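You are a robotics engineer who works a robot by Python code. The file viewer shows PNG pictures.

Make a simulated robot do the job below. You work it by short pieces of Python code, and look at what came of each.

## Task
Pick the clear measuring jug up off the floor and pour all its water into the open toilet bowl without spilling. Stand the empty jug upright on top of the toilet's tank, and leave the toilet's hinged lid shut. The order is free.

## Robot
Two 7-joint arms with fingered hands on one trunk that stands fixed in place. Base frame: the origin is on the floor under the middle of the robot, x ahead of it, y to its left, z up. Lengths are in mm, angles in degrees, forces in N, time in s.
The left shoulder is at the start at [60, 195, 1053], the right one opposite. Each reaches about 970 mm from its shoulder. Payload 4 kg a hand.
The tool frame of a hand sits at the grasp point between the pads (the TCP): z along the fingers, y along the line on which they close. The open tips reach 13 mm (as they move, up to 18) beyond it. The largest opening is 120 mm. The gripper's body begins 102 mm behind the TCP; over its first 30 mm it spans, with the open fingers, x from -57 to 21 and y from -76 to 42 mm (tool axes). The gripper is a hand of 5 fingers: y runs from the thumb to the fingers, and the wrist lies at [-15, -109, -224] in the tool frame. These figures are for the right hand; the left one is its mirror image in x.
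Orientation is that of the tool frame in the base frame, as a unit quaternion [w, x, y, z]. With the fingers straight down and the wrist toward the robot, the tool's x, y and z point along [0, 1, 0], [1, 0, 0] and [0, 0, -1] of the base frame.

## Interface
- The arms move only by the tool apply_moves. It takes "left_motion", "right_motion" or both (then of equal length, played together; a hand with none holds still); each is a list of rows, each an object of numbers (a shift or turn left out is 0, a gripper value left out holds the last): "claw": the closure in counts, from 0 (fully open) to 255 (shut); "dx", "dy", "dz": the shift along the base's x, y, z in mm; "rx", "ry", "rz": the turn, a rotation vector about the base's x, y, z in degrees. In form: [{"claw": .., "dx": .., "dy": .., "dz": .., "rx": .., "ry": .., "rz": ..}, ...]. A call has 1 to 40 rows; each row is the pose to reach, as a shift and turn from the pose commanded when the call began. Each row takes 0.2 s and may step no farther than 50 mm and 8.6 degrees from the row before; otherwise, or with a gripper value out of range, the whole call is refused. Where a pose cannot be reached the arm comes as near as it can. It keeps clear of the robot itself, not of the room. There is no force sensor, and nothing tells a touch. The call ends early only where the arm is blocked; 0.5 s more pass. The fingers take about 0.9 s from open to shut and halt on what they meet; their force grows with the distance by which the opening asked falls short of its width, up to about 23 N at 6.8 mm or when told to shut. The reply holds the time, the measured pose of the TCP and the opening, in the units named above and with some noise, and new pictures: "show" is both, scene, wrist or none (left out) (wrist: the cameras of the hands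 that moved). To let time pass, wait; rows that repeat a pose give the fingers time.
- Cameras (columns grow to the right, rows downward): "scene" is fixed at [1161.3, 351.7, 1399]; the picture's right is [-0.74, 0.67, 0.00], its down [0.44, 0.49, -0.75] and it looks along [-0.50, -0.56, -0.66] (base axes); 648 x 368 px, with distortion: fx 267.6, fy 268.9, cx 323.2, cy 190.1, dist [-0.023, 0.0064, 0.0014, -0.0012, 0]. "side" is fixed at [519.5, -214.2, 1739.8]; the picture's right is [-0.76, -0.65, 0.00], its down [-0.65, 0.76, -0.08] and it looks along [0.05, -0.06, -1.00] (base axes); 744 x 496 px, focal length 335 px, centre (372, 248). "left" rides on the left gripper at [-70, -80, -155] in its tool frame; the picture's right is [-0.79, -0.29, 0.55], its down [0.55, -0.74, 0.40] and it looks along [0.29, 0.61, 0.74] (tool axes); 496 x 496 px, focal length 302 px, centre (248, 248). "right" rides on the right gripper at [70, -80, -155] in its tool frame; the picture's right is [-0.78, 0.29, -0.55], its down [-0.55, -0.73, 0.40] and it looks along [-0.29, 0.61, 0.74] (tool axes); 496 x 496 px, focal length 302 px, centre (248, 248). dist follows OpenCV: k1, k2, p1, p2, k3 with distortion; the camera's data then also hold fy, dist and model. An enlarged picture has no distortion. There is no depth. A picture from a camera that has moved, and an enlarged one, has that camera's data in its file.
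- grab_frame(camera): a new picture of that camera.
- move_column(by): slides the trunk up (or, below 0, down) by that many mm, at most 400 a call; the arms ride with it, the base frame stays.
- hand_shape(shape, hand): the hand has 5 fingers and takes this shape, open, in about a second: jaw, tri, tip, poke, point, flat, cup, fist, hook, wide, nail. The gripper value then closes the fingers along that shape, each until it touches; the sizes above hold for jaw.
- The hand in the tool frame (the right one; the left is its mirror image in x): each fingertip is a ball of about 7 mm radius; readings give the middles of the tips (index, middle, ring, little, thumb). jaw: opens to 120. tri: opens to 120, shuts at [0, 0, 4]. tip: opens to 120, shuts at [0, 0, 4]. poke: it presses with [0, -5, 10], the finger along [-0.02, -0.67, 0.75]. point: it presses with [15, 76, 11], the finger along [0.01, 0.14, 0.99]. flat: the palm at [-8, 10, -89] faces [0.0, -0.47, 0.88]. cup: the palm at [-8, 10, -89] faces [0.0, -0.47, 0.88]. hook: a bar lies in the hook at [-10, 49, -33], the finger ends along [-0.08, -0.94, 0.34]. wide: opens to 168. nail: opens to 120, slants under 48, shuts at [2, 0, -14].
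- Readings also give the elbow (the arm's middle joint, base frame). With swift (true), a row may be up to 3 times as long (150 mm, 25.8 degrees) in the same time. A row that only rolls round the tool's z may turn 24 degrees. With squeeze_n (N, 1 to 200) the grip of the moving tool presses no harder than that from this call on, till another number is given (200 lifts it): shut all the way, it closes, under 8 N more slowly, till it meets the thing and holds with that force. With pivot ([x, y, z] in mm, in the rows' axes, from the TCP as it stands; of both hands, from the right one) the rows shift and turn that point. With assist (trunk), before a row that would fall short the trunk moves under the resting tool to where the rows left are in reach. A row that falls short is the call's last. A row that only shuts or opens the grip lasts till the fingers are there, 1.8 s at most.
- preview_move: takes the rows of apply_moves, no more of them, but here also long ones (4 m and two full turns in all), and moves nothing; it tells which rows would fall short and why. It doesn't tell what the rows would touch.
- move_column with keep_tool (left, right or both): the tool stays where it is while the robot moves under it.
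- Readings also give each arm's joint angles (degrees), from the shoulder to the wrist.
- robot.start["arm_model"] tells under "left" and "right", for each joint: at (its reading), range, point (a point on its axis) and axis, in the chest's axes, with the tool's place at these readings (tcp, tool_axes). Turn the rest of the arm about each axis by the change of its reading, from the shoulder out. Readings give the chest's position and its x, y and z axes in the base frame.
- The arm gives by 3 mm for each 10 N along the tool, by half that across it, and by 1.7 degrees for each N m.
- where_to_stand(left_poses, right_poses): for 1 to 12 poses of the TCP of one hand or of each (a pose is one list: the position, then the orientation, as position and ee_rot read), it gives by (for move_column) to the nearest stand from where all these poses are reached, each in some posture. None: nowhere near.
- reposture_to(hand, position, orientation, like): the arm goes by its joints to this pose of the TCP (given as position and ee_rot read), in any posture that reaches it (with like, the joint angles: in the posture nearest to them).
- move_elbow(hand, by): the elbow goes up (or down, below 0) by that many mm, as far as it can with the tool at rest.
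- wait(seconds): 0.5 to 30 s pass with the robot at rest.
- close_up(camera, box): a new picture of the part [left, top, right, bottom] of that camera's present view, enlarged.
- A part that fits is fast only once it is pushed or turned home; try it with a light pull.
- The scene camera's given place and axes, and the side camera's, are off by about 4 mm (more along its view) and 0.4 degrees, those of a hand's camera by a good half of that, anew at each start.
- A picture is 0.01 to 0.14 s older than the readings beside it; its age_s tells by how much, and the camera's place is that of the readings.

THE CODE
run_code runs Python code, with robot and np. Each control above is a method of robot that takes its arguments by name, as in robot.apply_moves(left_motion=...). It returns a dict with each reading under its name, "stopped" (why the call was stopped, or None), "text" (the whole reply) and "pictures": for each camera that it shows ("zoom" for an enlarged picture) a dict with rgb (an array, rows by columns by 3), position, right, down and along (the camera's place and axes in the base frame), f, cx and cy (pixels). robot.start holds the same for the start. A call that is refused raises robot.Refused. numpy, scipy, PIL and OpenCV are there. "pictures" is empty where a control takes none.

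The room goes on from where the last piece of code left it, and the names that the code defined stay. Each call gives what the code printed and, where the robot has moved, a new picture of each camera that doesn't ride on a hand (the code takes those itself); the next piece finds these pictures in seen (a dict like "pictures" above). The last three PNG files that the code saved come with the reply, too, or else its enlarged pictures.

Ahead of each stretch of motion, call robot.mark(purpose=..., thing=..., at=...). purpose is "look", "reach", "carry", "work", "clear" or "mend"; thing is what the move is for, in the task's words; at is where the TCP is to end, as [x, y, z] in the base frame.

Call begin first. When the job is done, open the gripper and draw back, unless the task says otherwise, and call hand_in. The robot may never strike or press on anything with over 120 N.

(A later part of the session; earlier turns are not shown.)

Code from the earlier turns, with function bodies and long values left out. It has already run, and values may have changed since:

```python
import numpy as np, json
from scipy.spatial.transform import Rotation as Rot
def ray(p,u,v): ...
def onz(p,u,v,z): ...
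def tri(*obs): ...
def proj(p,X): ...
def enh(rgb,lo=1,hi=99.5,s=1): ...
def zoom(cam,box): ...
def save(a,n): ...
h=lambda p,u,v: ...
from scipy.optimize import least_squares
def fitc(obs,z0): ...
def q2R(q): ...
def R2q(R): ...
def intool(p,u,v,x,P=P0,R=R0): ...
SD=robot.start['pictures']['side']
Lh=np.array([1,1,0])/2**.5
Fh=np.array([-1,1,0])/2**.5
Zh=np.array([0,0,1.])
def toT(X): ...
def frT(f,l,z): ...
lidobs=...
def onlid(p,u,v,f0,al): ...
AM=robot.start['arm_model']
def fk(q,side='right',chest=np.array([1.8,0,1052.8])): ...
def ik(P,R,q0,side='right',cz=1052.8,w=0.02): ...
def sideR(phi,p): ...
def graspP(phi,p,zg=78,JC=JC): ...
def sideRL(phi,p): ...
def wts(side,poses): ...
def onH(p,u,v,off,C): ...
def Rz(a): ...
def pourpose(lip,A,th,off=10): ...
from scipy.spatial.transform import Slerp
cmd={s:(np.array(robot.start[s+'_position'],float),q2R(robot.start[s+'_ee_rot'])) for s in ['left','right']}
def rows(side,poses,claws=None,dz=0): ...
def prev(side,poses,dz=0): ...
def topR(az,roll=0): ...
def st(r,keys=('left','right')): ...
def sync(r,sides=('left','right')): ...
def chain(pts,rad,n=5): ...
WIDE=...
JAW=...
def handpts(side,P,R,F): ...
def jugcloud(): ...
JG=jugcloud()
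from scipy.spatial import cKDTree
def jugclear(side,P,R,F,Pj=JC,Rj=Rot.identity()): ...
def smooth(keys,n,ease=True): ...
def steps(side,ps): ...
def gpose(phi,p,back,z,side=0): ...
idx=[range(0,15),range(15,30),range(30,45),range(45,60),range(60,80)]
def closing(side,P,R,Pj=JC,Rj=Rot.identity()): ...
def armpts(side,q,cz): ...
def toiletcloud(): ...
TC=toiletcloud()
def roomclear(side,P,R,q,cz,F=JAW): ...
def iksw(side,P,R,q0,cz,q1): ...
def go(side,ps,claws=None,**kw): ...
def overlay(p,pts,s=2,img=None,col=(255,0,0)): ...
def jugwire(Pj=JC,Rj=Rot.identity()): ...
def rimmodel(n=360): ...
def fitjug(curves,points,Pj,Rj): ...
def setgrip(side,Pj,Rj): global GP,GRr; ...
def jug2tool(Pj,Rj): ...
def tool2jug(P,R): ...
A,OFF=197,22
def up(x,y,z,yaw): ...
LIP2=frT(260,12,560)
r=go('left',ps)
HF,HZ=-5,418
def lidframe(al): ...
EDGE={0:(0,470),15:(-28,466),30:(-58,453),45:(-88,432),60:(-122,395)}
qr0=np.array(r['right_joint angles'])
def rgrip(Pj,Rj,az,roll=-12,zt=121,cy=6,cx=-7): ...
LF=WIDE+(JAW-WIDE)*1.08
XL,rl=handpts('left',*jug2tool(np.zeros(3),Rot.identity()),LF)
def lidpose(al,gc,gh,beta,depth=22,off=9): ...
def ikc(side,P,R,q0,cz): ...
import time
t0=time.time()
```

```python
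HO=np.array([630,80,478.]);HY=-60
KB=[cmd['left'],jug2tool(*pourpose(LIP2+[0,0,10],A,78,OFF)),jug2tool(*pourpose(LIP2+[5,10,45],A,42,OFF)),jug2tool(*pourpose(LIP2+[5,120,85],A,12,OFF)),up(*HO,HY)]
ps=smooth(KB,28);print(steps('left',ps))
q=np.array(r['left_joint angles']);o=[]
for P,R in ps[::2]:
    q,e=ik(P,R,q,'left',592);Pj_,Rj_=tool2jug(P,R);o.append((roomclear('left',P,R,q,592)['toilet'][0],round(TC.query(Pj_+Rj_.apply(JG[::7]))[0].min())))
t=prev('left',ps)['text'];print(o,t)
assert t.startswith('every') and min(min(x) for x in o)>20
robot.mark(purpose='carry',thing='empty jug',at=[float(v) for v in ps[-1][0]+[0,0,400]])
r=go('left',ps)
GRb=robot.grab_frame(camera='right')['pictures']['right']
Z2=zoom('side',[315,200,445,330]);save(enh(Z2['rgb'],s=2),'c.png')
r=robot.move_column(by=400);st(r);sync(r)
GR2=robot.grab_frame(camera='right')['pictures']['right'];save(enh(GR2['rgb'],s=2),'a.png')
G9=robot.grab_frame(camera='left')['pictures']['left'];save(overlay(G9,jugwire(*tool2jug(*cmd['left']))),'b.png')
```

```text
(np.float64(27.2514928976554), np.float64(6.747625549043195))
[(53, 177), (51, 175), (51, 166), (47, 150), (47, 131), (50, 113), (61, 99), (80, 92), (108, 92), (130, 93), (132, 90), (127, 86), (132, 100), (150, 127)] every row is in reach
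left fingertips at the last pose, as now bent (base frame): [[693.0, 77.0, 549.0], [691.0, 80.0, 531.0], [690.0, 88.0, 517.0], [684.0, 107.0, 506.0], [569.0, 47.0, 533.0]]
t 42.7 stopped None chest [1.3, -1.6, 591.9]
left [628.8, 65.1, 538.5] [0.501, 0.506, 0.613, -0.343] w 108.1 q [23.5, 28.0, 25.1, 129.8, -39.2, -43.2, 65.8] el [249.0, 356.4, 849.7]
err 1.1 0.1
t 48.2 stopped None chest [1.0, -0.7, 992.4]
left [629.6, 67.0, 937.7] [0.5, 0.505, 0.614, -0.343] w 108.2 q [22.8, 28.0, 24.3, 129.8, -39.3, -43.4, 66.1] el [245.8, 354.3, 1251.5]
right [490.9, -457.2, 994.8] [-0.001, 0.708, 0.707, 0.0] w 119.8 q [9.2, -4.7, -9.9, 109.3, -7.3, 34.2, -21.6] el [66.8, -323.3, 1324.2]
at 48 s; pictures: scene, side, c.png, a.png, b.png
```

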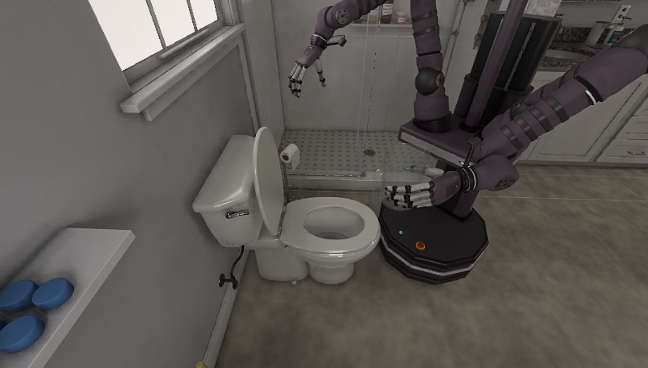

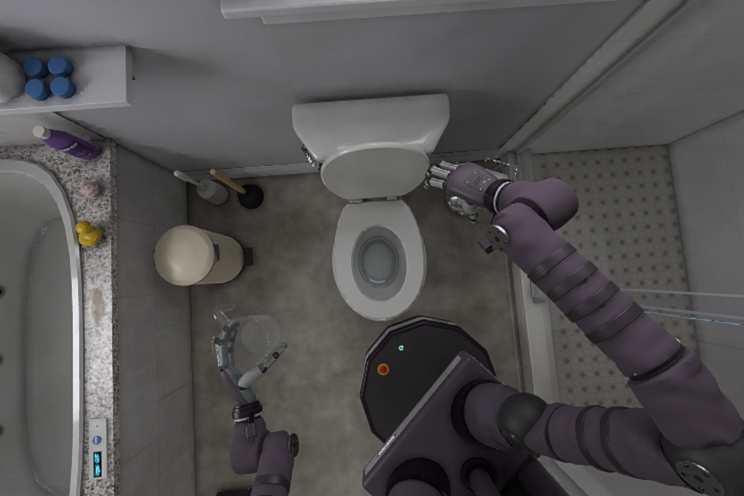

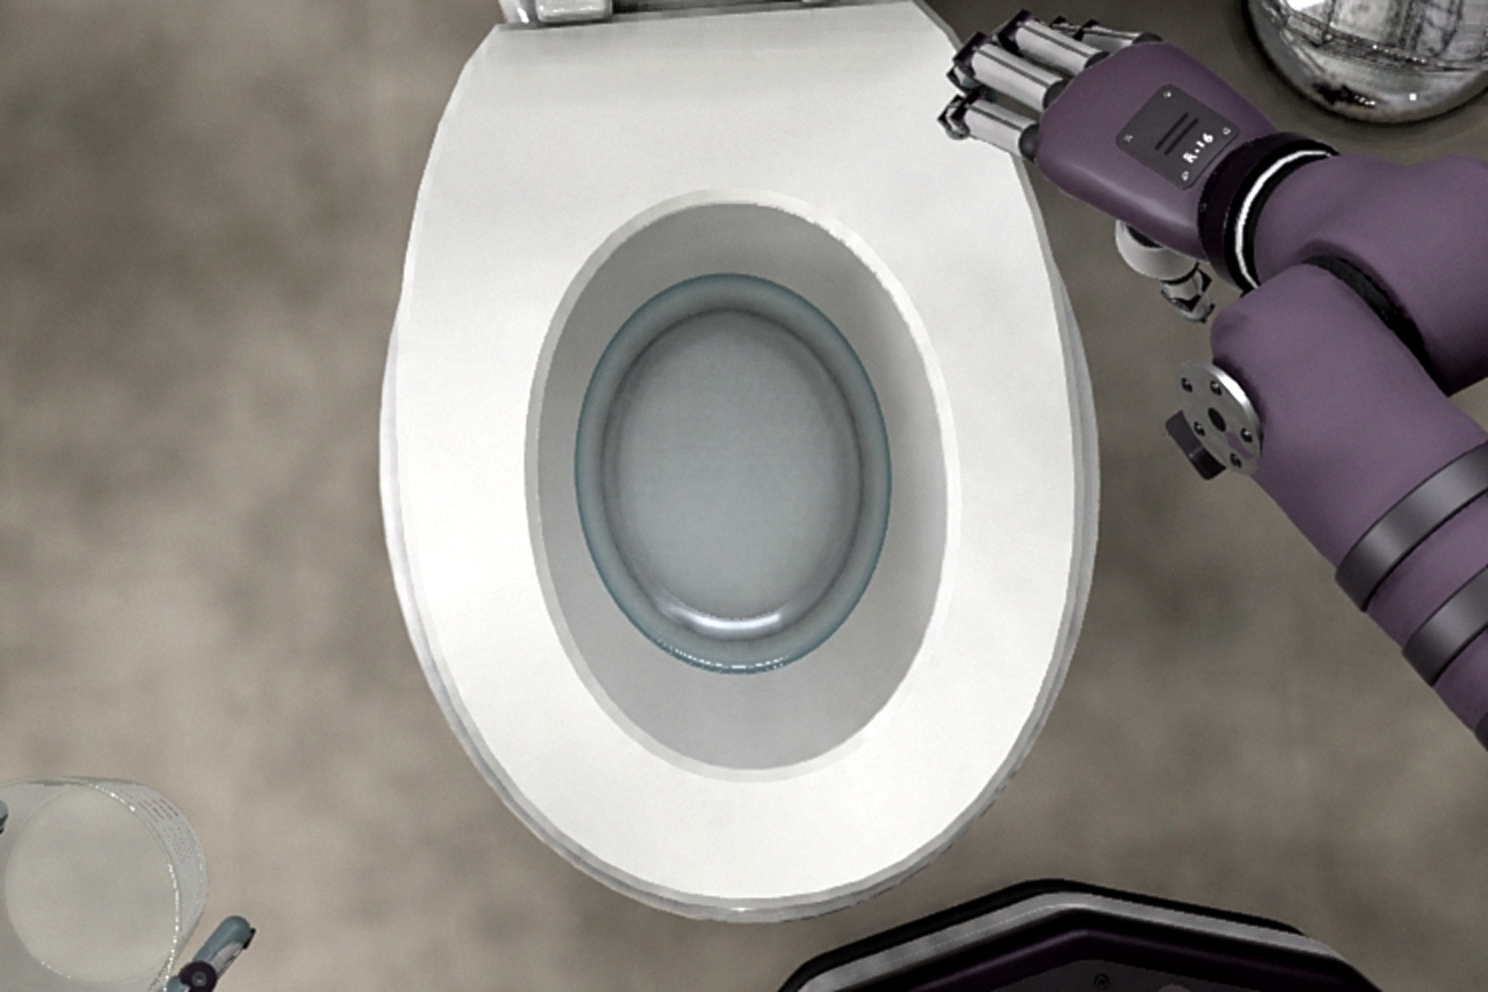

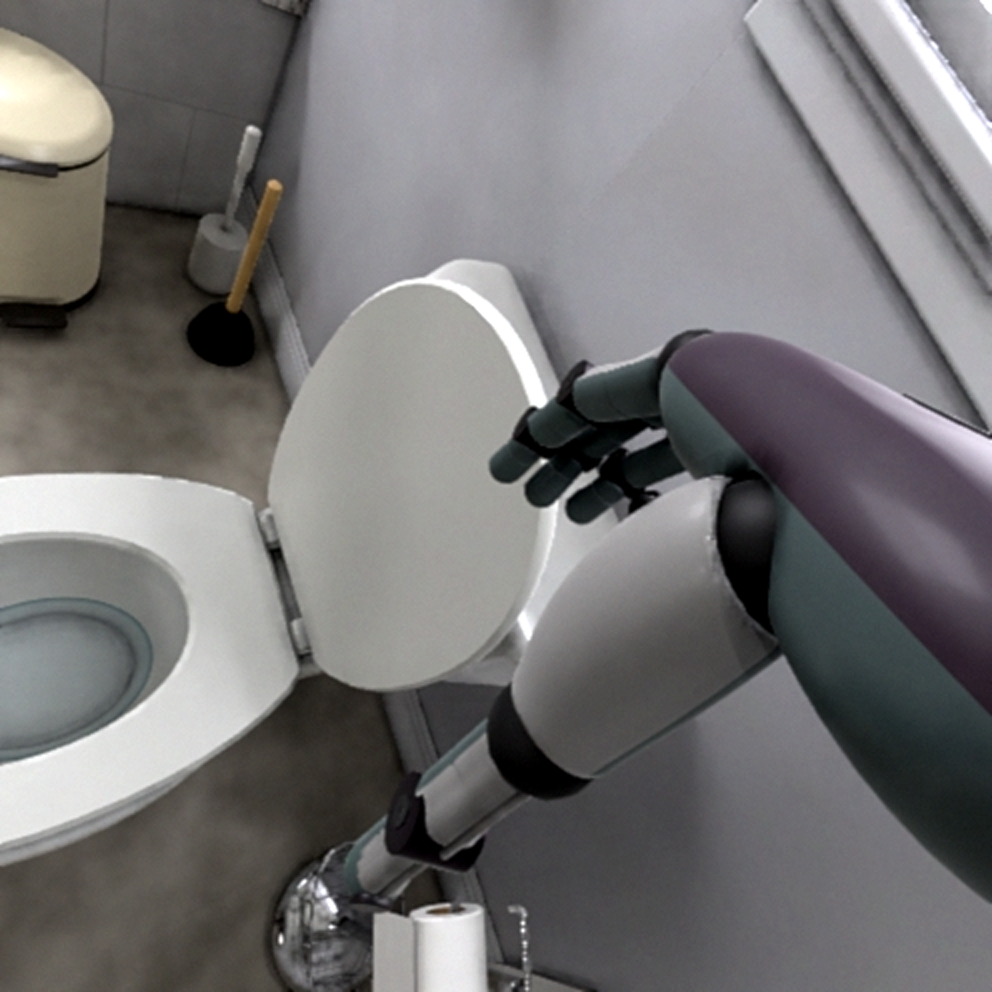

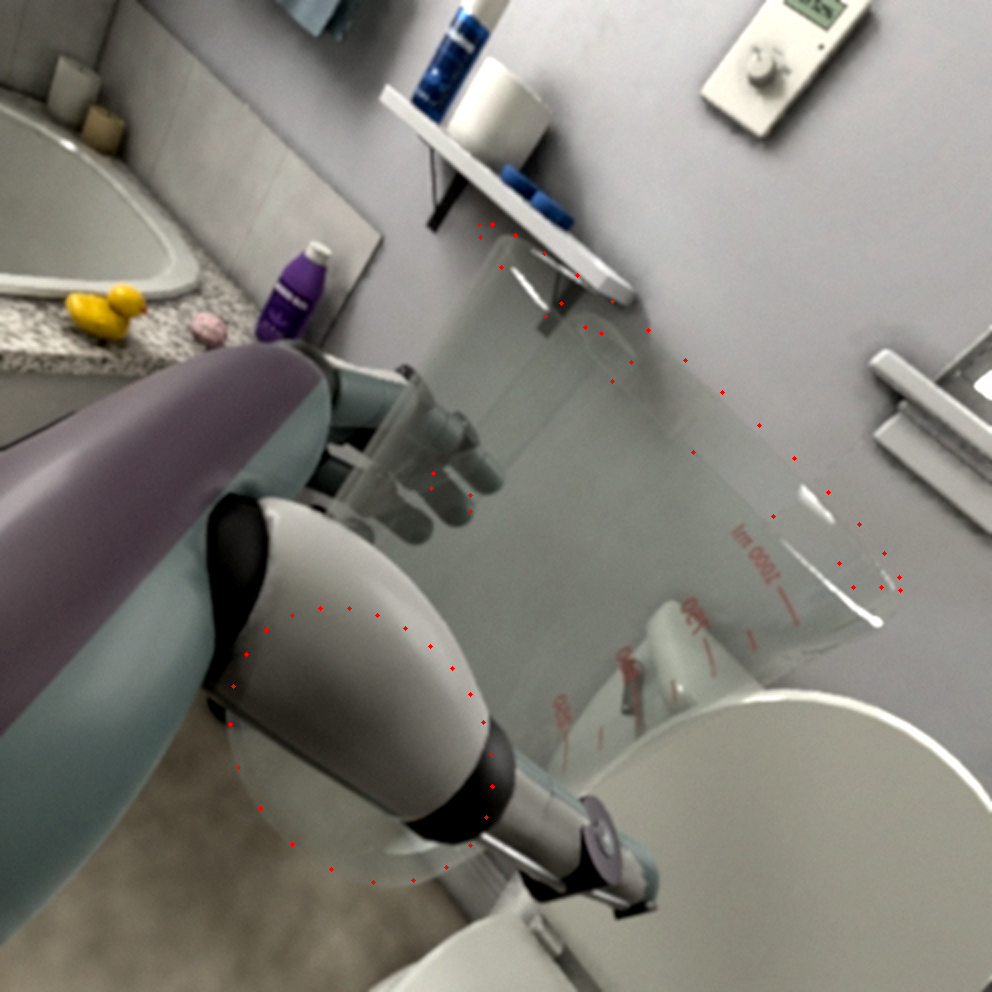

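```python
OUT=[(0,470),(28,466),(58,453),(88,432),(122,395),(148,345),(165,285),(170,220),(160,120),(125,20)]
def lidwire(al,th=(0,18),OUT=OUT):
    H,e,n=lidframe(al);return np.array([H+s*e+sg*l*Lh+t*n for l,s in OUT for sg in (1,-1) for t in th])
R2=zoom('right',[120,125,350,355]);save(overlay(R2,lidwire(93)),'a.png')
L3=zoom('left',[250,300,496,496]);save(overlay(L3,lidwire(93)),'b.png')
S2=zoom('scene',[215,115,315,250]);save(overlay(S2,lidwire(93)),'c.png')
def lidpath(als,b0=-5,b1=42,g0=55,g1=88,c0=45,c1=58):
    o=[]
    for al in als:
        k=(93-al)/89;o.append(lidpose(al,c0+(c1-c0)*k,g0+(g1-g0)*k,b0+(b1-b0)*k))
    return o
Ps,Rs=lidpath([93])[0];Ppre=Ps-Rs.apply([0,0,70])
for b1 in (35,45):
    print(prev('right',[(Ppre,Rs)]+lidpath(np.linspace(93,4,20),b1=b1))['text'])
```

```text
every row is in reach
right fingertips at the last pose, as now bent (base frame): [[393.0, -223.0, 510.0], [405.0, -235.0, 509.0], [414.0, -250.0, 512.0], [414.0, -271.0, 522.0], [334.0, -276.0, 402.0]]
every row is in reach
right fingertips at the last pose, as now bent (base frame): [[399.0, -216.0, 503.0], [411.0, -229.0, 502.0], [420.0, -243.0, 505.0], [422.0, -263.0, 517.0], [328.0, -282.0, 410.0]]
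at 48 s; pictures: scene, side, a.png, b.png, c.png
```

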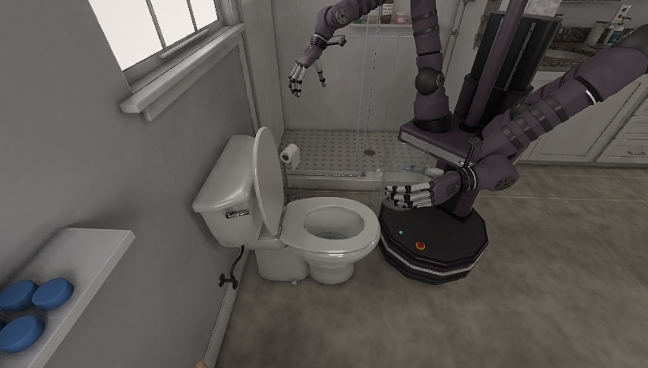

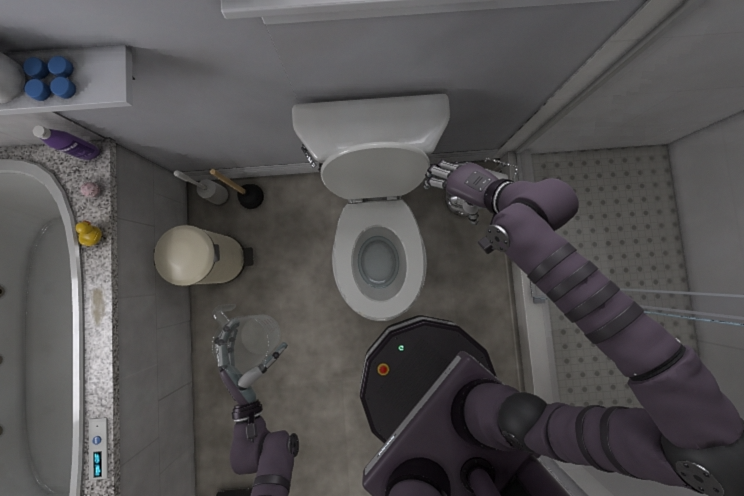

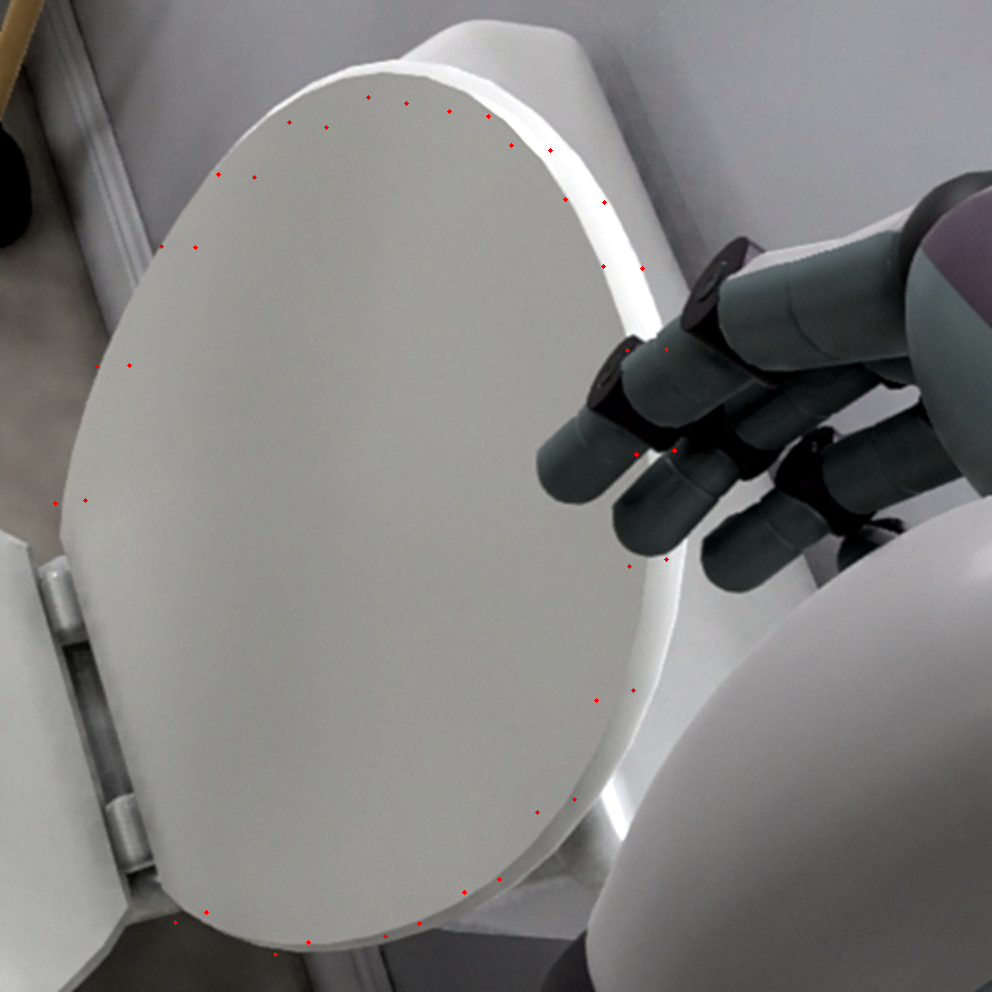

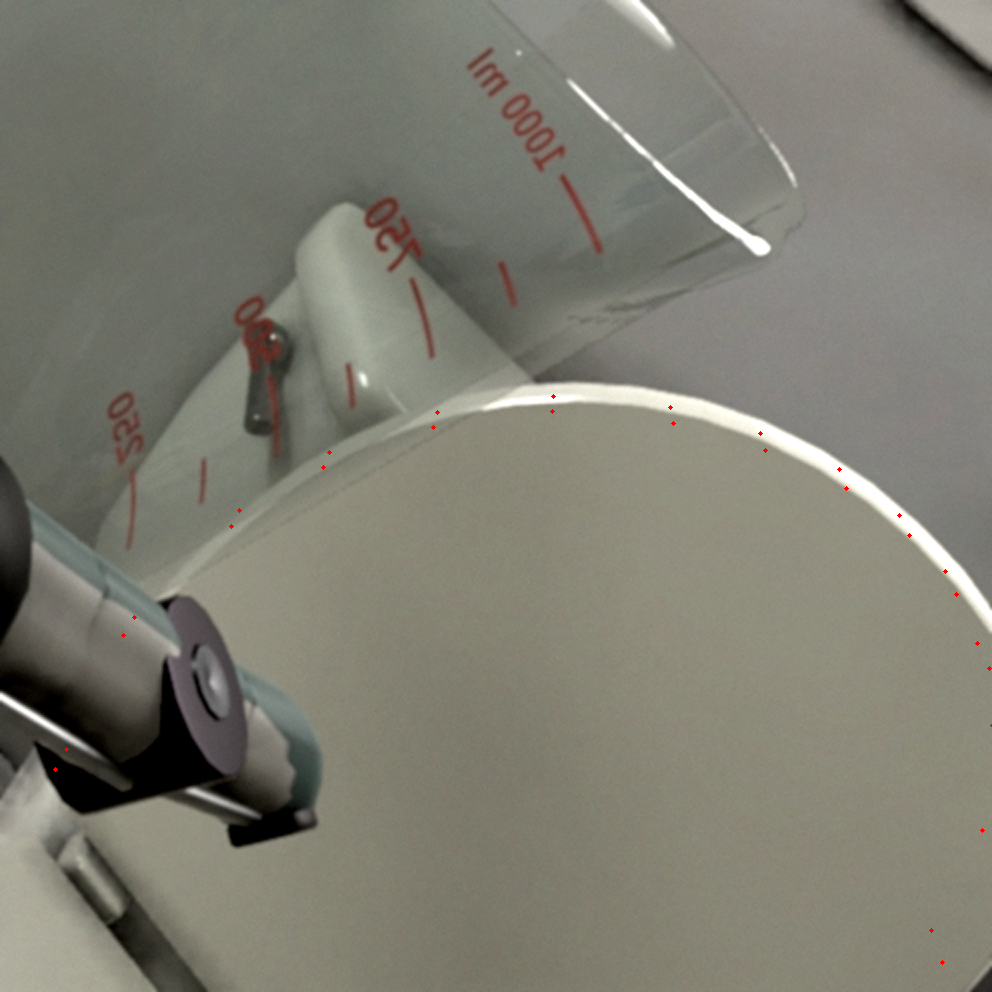

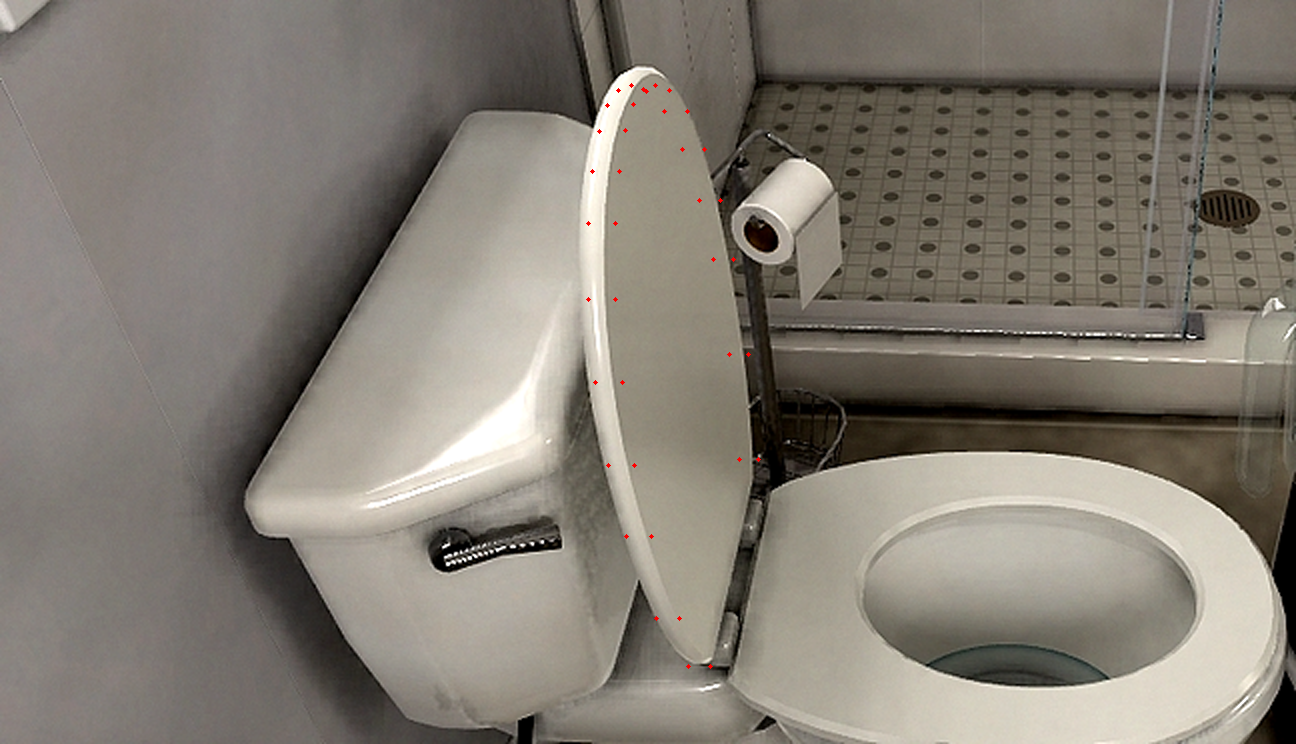

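```python
lidobs['R2']=(R2,[(385,72),(450,88),(500,118),(555,185),(590,240),(622,325),(648,560),(635,680),(595,780),(520,870),(420,930),(320,945),(240,937),(300,100),(230,158),(165,245),(105,350),(70,450)])
lidobs['L3']=(L3,[(555,404),(670,414),(770,445),(850,487),(915,535),(975,610),(440,420),(330,460),(240,528)])
lidobs['S2']=(S2,[(650,74),(622,105),(607,180),(604,280),(615,400),(640,510),(675,610),(680,105),(710,180),(735,290),(748,400)])
def egg(x,n=400):
    f0,al,l0,top,sc,w,p1,p2,b=x;t=np.linspace(-0.75,np.pi+0.75,n);c,s=np.cos(t),np.sin(t)
    l=w*np.sign(c)*np.abs(c)**np.where(s>0,p1,p2);S=sc+np.where(s>0,(top-sc)*s,b*s);a=np.radians(al)
    return frT(f0,l0,HZ)+np.outer(S,Fh*np.cos(a)+Zh*np.sin(a))+np.outer(l,Lh),l,S
def f(x):
    W=egg(x)[0];o=[]
    for k in ['T2','R1','R2','L3','S2']:
        p,uv=lidobs[k];U=proj(p,W)
        for u,v in uv:
            d=np.hypot(U[:,0]-u/2,U[:,1]-v/2);i=np.clip(d.argmin(),1,len(U)-2);t=U[i+1]-U[i-1];t/=np.linalg.norm(t);e=np.array([u/2,v/2])-U[i]
            o.append((e[0]*t[1]-e[1]*t[0])*((W[i]-p['position'])@p['along'])/p['f'])
    return np.array(o)
s=least_squares(f,[-8,93,0,478,240,172,1,1,300],loss='soft_l1',f_scale=2,x_scale=[1,.2,1,1,5,1,.02,.02,10]);print(np.round(s.x,2).tolist(),np.std(s.fun));EG=s.x
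W,l,S=egg(EG);nrm=np.degrees(np.arctan2(-np.gradient(S),-np.gradient(l)))
dl,dS=np.gradient(l),np.gradient(S);gam=np.degrees(np.arctan2(-dS,-dl))
for g_ in (0,15,30,45,60,75): i=np.abs(gam-g_).argmin();print(g_,round(l[i]+EG[2]),round(S[i]))
save(overlay(R2,W[::12]),'a.png');save(overlay(S2,W[::12]),'b.png')
```

```text
[-7.02, 92.8, -1.08, 469.95, 252.73, 169.78, 0.93, 0.32, 212.88] 3.0439861368994725
0 -2 470
15 -41 465
30 -75 451
45 -107 426
60 -138 385
75 -161 328
at 48 s; pictures: a.png, b.png
```

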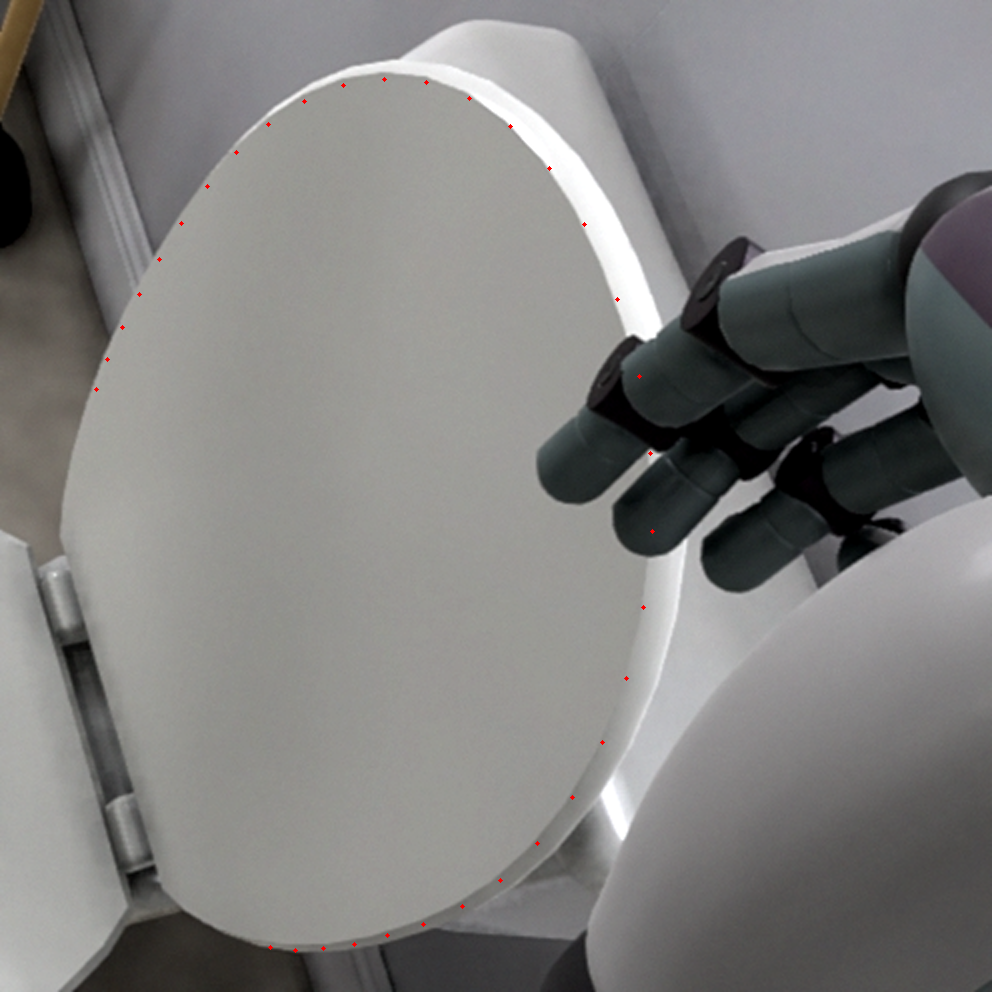

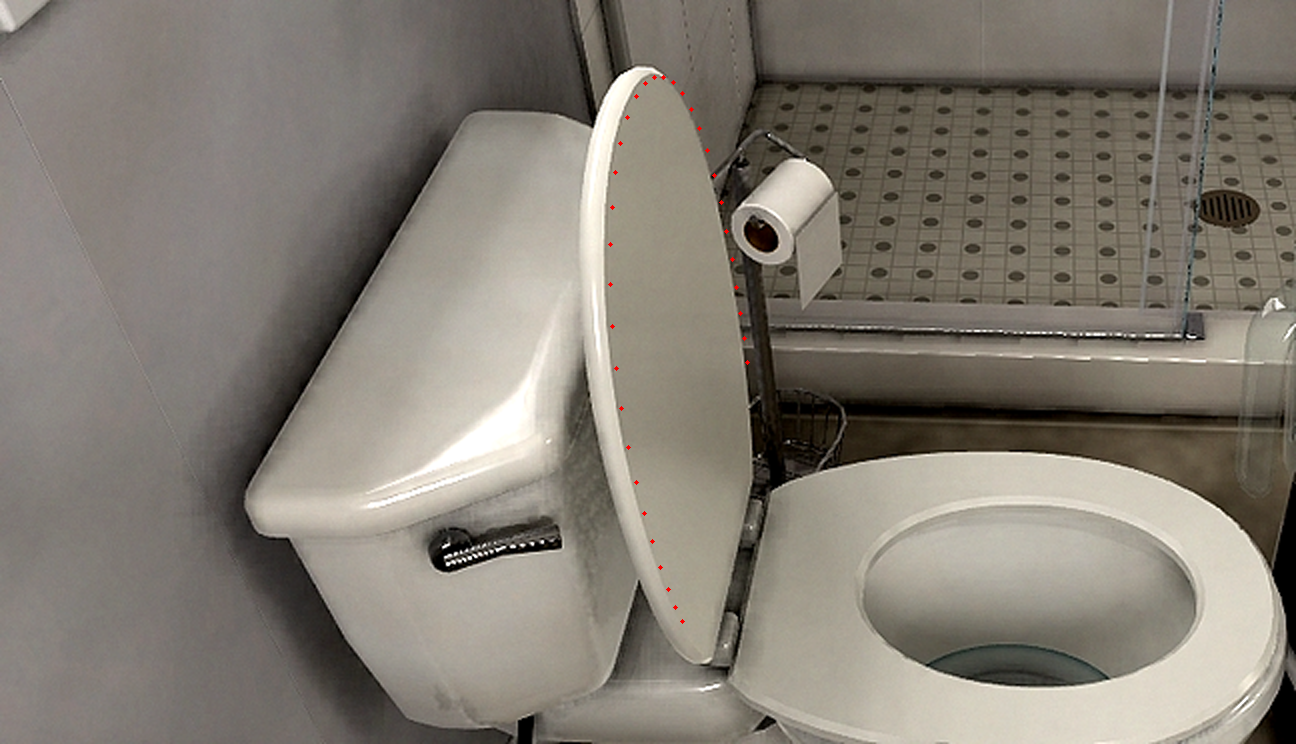

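```python
HF,HZ=0,411
EDGE={0:(0,479),15:(-41,474),30:(-75,460),45:(-107,435),60:(-138,394),75:(-162,337)}
def lidpath(als,b0=-5,b1=36,g0=55,g1=88,c0=45,c1=58,depth=24):
    o=[]
    for al in als:
        k=(93-al)/89;o.append(lidpose(al,c0+(c1-c0)*k,g0+(g1-g0)*k,b0+(b1-b0)*k,depth=depth,off=17))
    return o
def lidcloud(al):
    H,e,n=lidframe(al);W,l,S=egg(EG,200);o=[]
    for k in (1,.93,.85,.7,.5):
        for t in (8,17,26): o+=[H+(260+(s_+9-260)*k)*e+l_*k*Lh+t*n for l_,s_ in zip(l,S)]
    return np.array(o)
print('glass',toT(onz(SD,540,300,150)),toT(onz(SD,535,270,150)))
Ps,Rs=lidpath([93])[0];print(toT(Ps))
KR=[cmd['right'],(frT(35,-185,925),Slerp([0,1],Rot.concatenate([cmd['right'][1],Rs]))(0.68)),(Ps-Rs.apply([0,0,55]),Rs),(Ps,Rs)]
ps=smooth(KR,16);LT=cKDTree(lidcloud(93))
cl=np.linspace(0,115,12).tolist()+[115]*4
def jawF(claw):
    F=JAW.copy();d=60*claw/255
    for ix,sg in zip(idx,[-1,-1,-1,-1,1]):
        ix=list(ix);F[ix,1]+=sg*d*np.linspace(0,1,len(ix))**1.5
    return F
o=[]
for (P,R),c in zip(ps,cl):
    X,rad=handpts('right',P,R,jawF(c));o.append((round((LT.query(X)[0]-rad).min()),round((X[:,2]-rad).min())))
t=prev('right',ps+lidpath(np.linspace(90,4,20)))['text'];print(o,steps('right',ps),t)
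assert t.startswith('every') and min(x[0] for x in o)>8
robot.mark(purpose='reach',thing="toilet's hinged lid",at=[float(v) for v in Ps])
r=go('right',ps,cl);print(r['right_fingertips'])
GR3=robot.grab_frame(camera='right')['pictures']['right'];save(overlay(GR3,lidcloud(93)[:200:6]),'a.png')
Z=zoom('scene',[230,95,310,175]);save(enh(Z['rgb'],s=2),'b.png')
Z2=zoom('side',[370,100,490,220]);save(enh(Z2['rgb'],s=2),'c.png')
```

```text
glass [ 486.  -744.2  150. ] [ 344.  -736.9  150. ]
[-38.7 -92.1 831.5]
[(167, 980), (164, 978), (159, 972), (153, 965), (145, 957), (136, 947), (125, 937), (114, 924), (102, 909), (89, 893), (71, 874), (52, 855), (37, 838), (29, 823), (23, 810), (22, 800)] (np.float64(28.48802109926858), np.float64(7.917980209744905)) every row is in reach
right fingertips at the last pose, as now bent (base frame): [[381.0, -230.0, 511.0], [393.0, -243.0, 509.0], [402.0, -258.0, 512.0], [402.0, -279.0, 522.0], [321.0, -285.0, 404.0]]
t 52.7 stopped None chest [1.4, -1.2, 992.5]
right [668.8, -545.7, 832.1] [-0.161, 0.832, 0.308, 0.432] w 65.3 q [36.9, 36.1, -10.2, 78.4, 87.2, 32.8, -51.0] el [245.0, -421.1, 1191.9]
err 1.9 0.2
[[5.6, 40.2, 4.9], [-10.8, 39.6, 4.8], [-26.5, 41.9, 0.0], [-42.7, 43.2, -15.4], [-0.8, -40.6, 3.3]]
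at 53 s; pictures: scene, side, a.png, b.png, c.png
```

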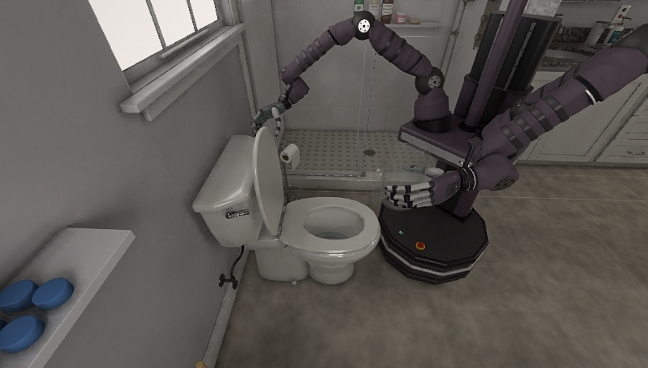

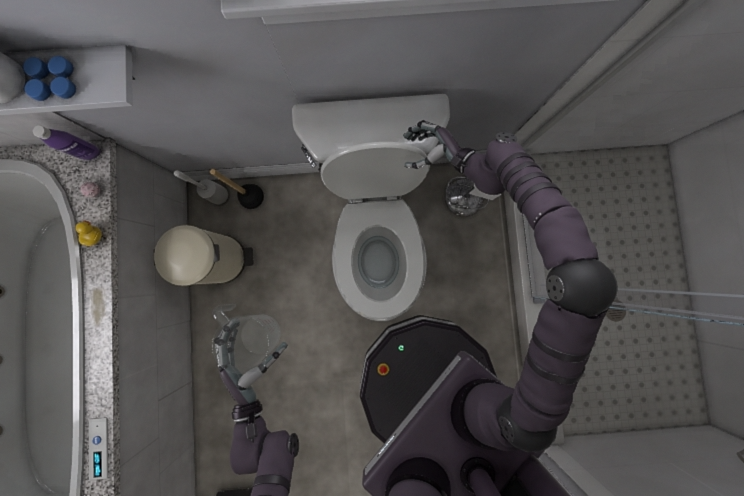

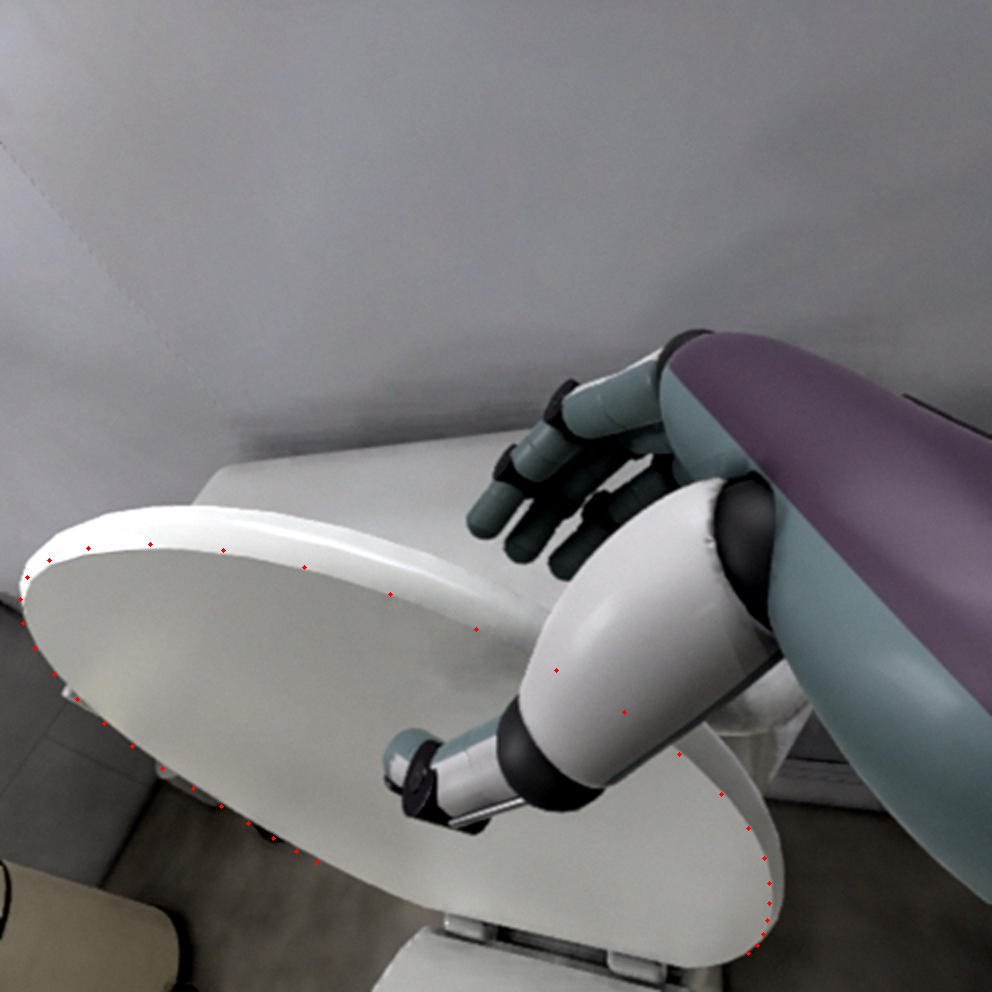

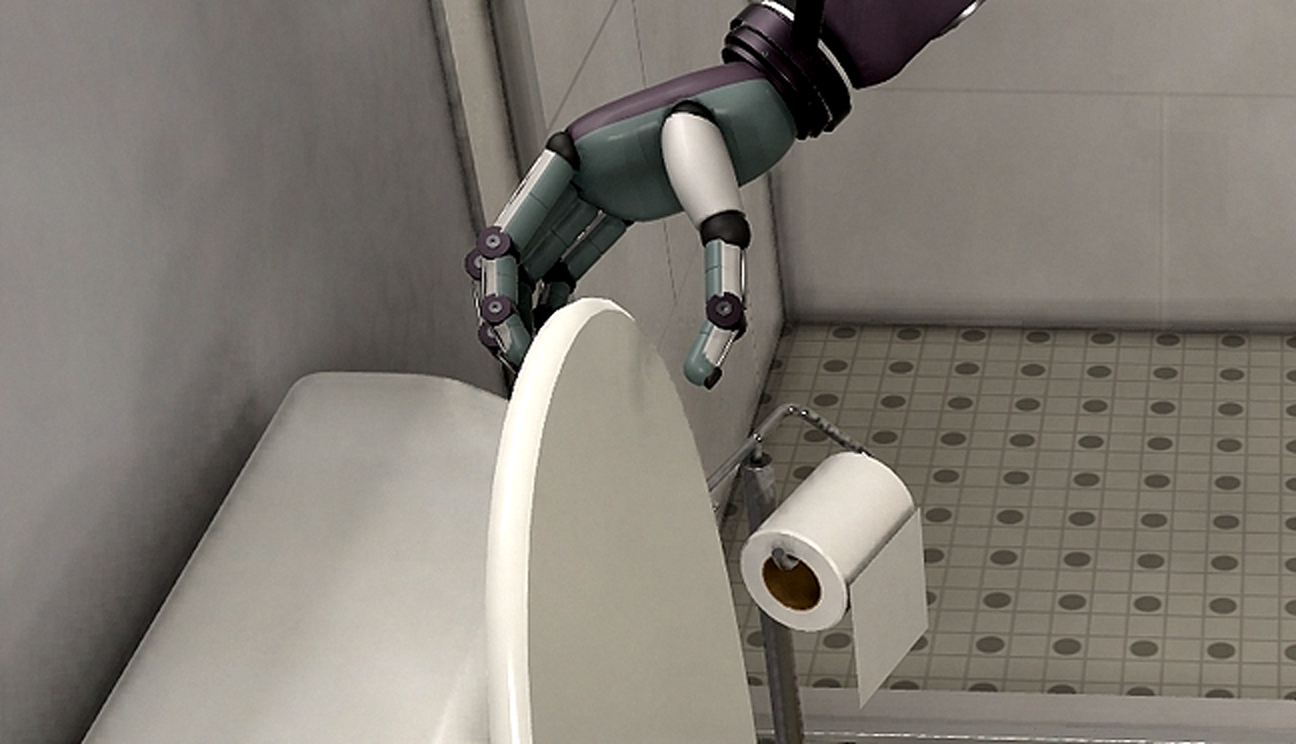

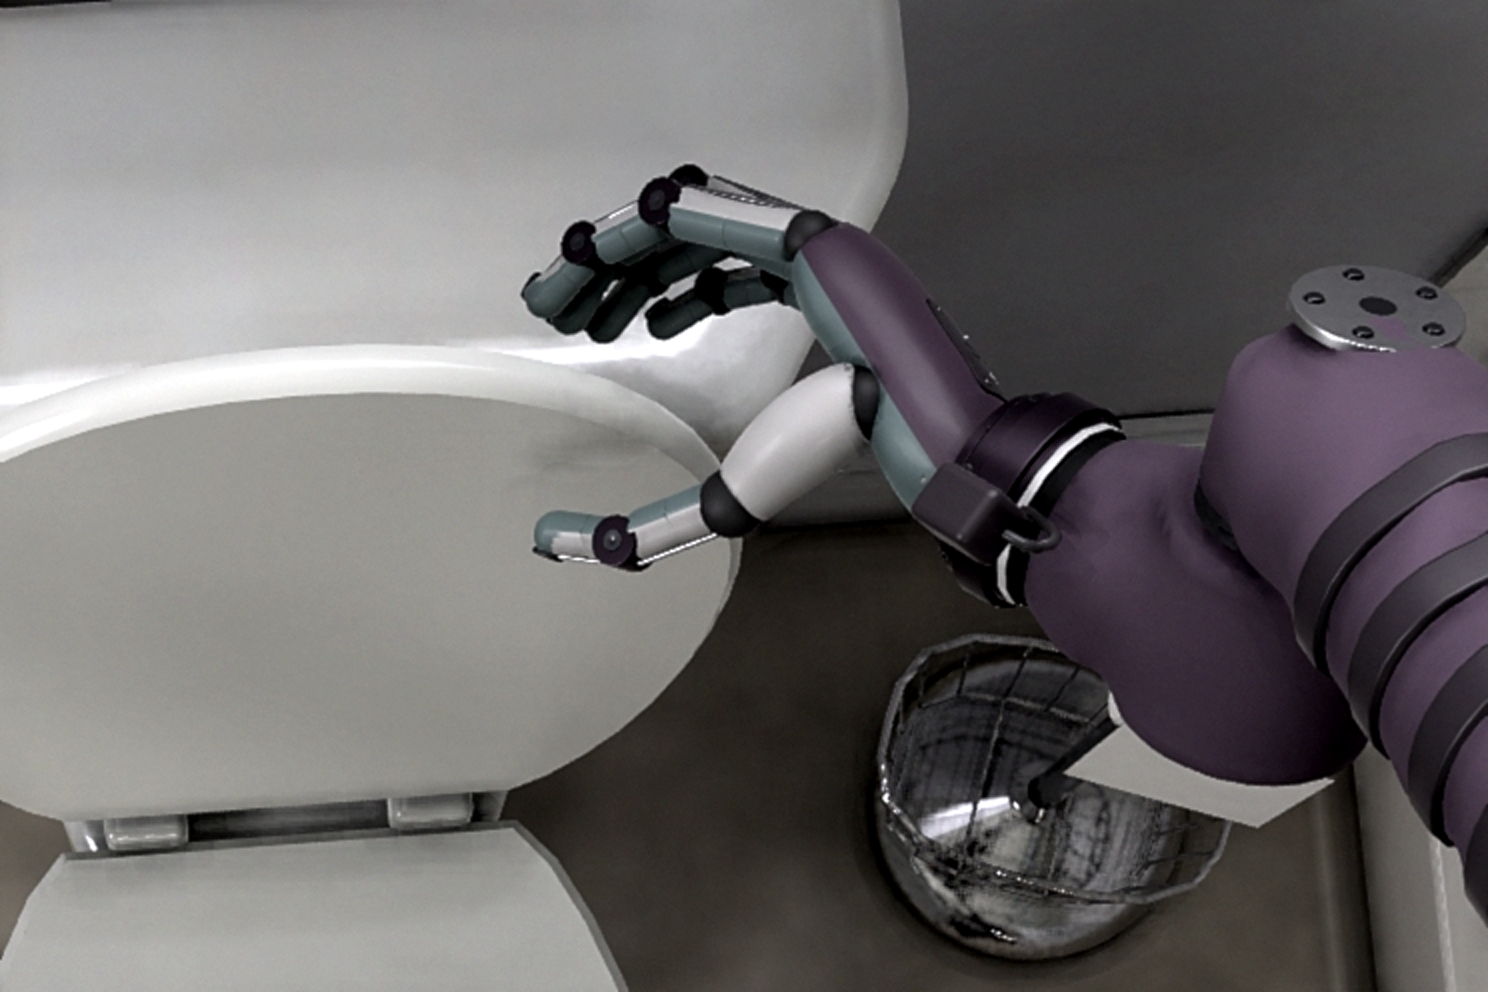

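```python
def lidpose2(al,back=0,upz=0):
    k=(93-al)/90;beta=-5+41*k;claw=182-22*np.clip(k*1.5-0.5,0,1);half=7.5+60*(1-claw/255)
    P,R=lidpose(al,45+13*k,55+33*k,beta,depth=25-back,off=-4)
    c=P+R.apply([-2,0,4])   # wanted place of the thumb tip
    return (c-R.apply([0,-half,4])+[0,0,upz],R),claw
tt=np.linspace(0,1,23)[1:];als=93-(93-9)*(0.35*tt+0.65*(3*tt**2-2*tt**3))
lp=[lidpose2(a) for a in als];ps=[x[0] for x in lp];cl=[x[1] for x in lp]
first=(cmd['right'][0]*0.5+lidpose2(93)[0][0]*0.5,cmd['right'][1])
ps=[first]+ps;cl=[182]+cl
rest=[lidpose2(3)[0],lidpose2(3,25)[0],lidpose2(3,60,15)[0],lidpose2(3,70,80)[0]]
t=prev('right',ps+rest)['text'];print(steps('right',ps),t)
q=np.array(r['right_joint angles'])
for P,R in (ps+rest)[::3]:
    q,e,m=ikc('right',P,R,q,992);print(toT(P).round(),q.round(),round(e),toT(fk(q,'right',np.array([1.8,0,992]))[2][3]).round(),roomclear('right',P,R,q,992,jawF(160))['toilet'])
```

```text
(np.float64(35.14625731280496), np.float64(5.177861631425309)) every row is in reach
right fingertips at the last pose, as now bent (base frame): [[315.0, -244.0, 567.0], [326.0, -257.0, 566.0], [335.0, -271.0, 569.0], [338.0, -290.0, 579.0], [281.0, -279.0, 502.0]]
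[-40. -93. 831.] [ 37.  37. -10.  77.  86.  33. -50.] 0 [ 344. -306. 1184.] (402, 58)
[  7. -95. 829.] [ 43.  33.  -6.  89. 100.  39. -71.] 0 [ 356. -331. 1196.] (393, 58)
[ 86. -96. 815.] [ 50.  32.  -4. 103. 110.  55. -96.] 0 [ 362. -356. 1196.] (376, 73)
[178. -97. 777.] [  58.   39.   -1.  112.  107.   72. -118.] 0 [ 346. -385. 1156.] (343, 93)
[262. -98. 714.] [  68.   52.    4.  111.   95.   81. -139.] 0 [ 328. -422. 1073.] (275, 93)
[325. -98. 636.] [  77.   67.   12.  103.   77.   77. -154.] 0 [ 339. -461.  980.] (193, 93)
[361. -98. 560.] [  89.   80.   25.   95.   55.   66. -158.] 0 [ 384. -501.  899.] (115, 93)
[377. -98. 505.] [  96.   90.   35.   89.   34.   59. -156.] 0 [ 426. -516.  845.] (59, 93)
[ 397. -120.  454.] [ 102.   96.   39.   85.   18.   58. -155.] 0 [ 462. -523.  812.] (9, 93)
at 53 s; pictures: scene, side
```

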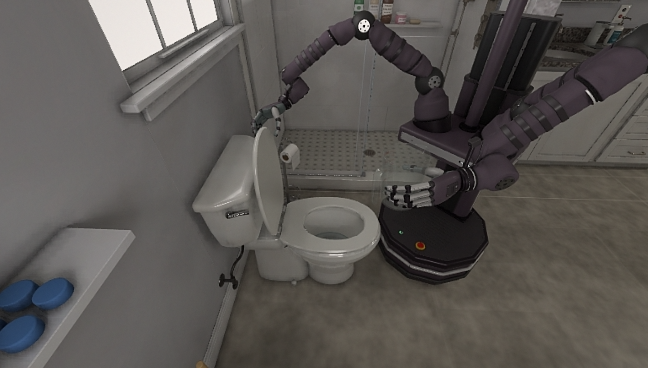

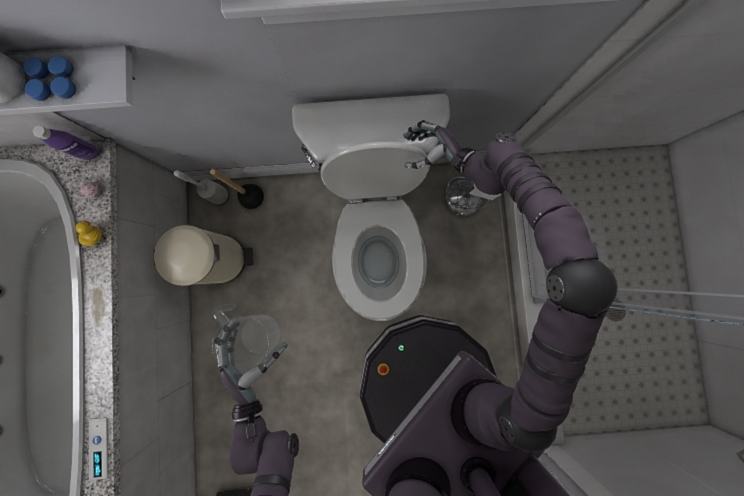

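```python
robot.mark(purpose='work',thing="toilet's hinged lid",at=[float(v) for v in lidpose2(3)[0][0]])
r=go('right',ps,cl);print(r['right_fingertips'])
GR4=robot.grab_frame(camera='right')['pictures']['right'];save(overlay(GR4,lidcloud(9)[:200:6]),'a.png')
Z=zoom('scene',[290,160,410,260]);save(enh(Z['rgb'],s=2),'b.png')
Z2=zoom('side',[330,220,490,350]);save(enh(Z2['rgb'],s=2),'c.png')
```

```text
t 57.9 stopped None chest [0.9, -1.0, 992.2]
right [367.0, -252.7, 496.7] [0.133, 0.399, 0.782, 0.46] w 42.5 q [74.9, 85.0, 8.5, 84.2, 63.1, 77.7, -172.8] el [157.6, -511.5, 871.9]
err 4.4 0.7
[[6.1, 29.6, 4.8], [-11.1, 29.0, 5.1], [-28.1, 29.3, 0.5], [-42.1, 32.1, -14.3], [-0.5, -29.5, 3.7]]
at 58 s; pictures: scene, side, a.png, b.png, c.png
```

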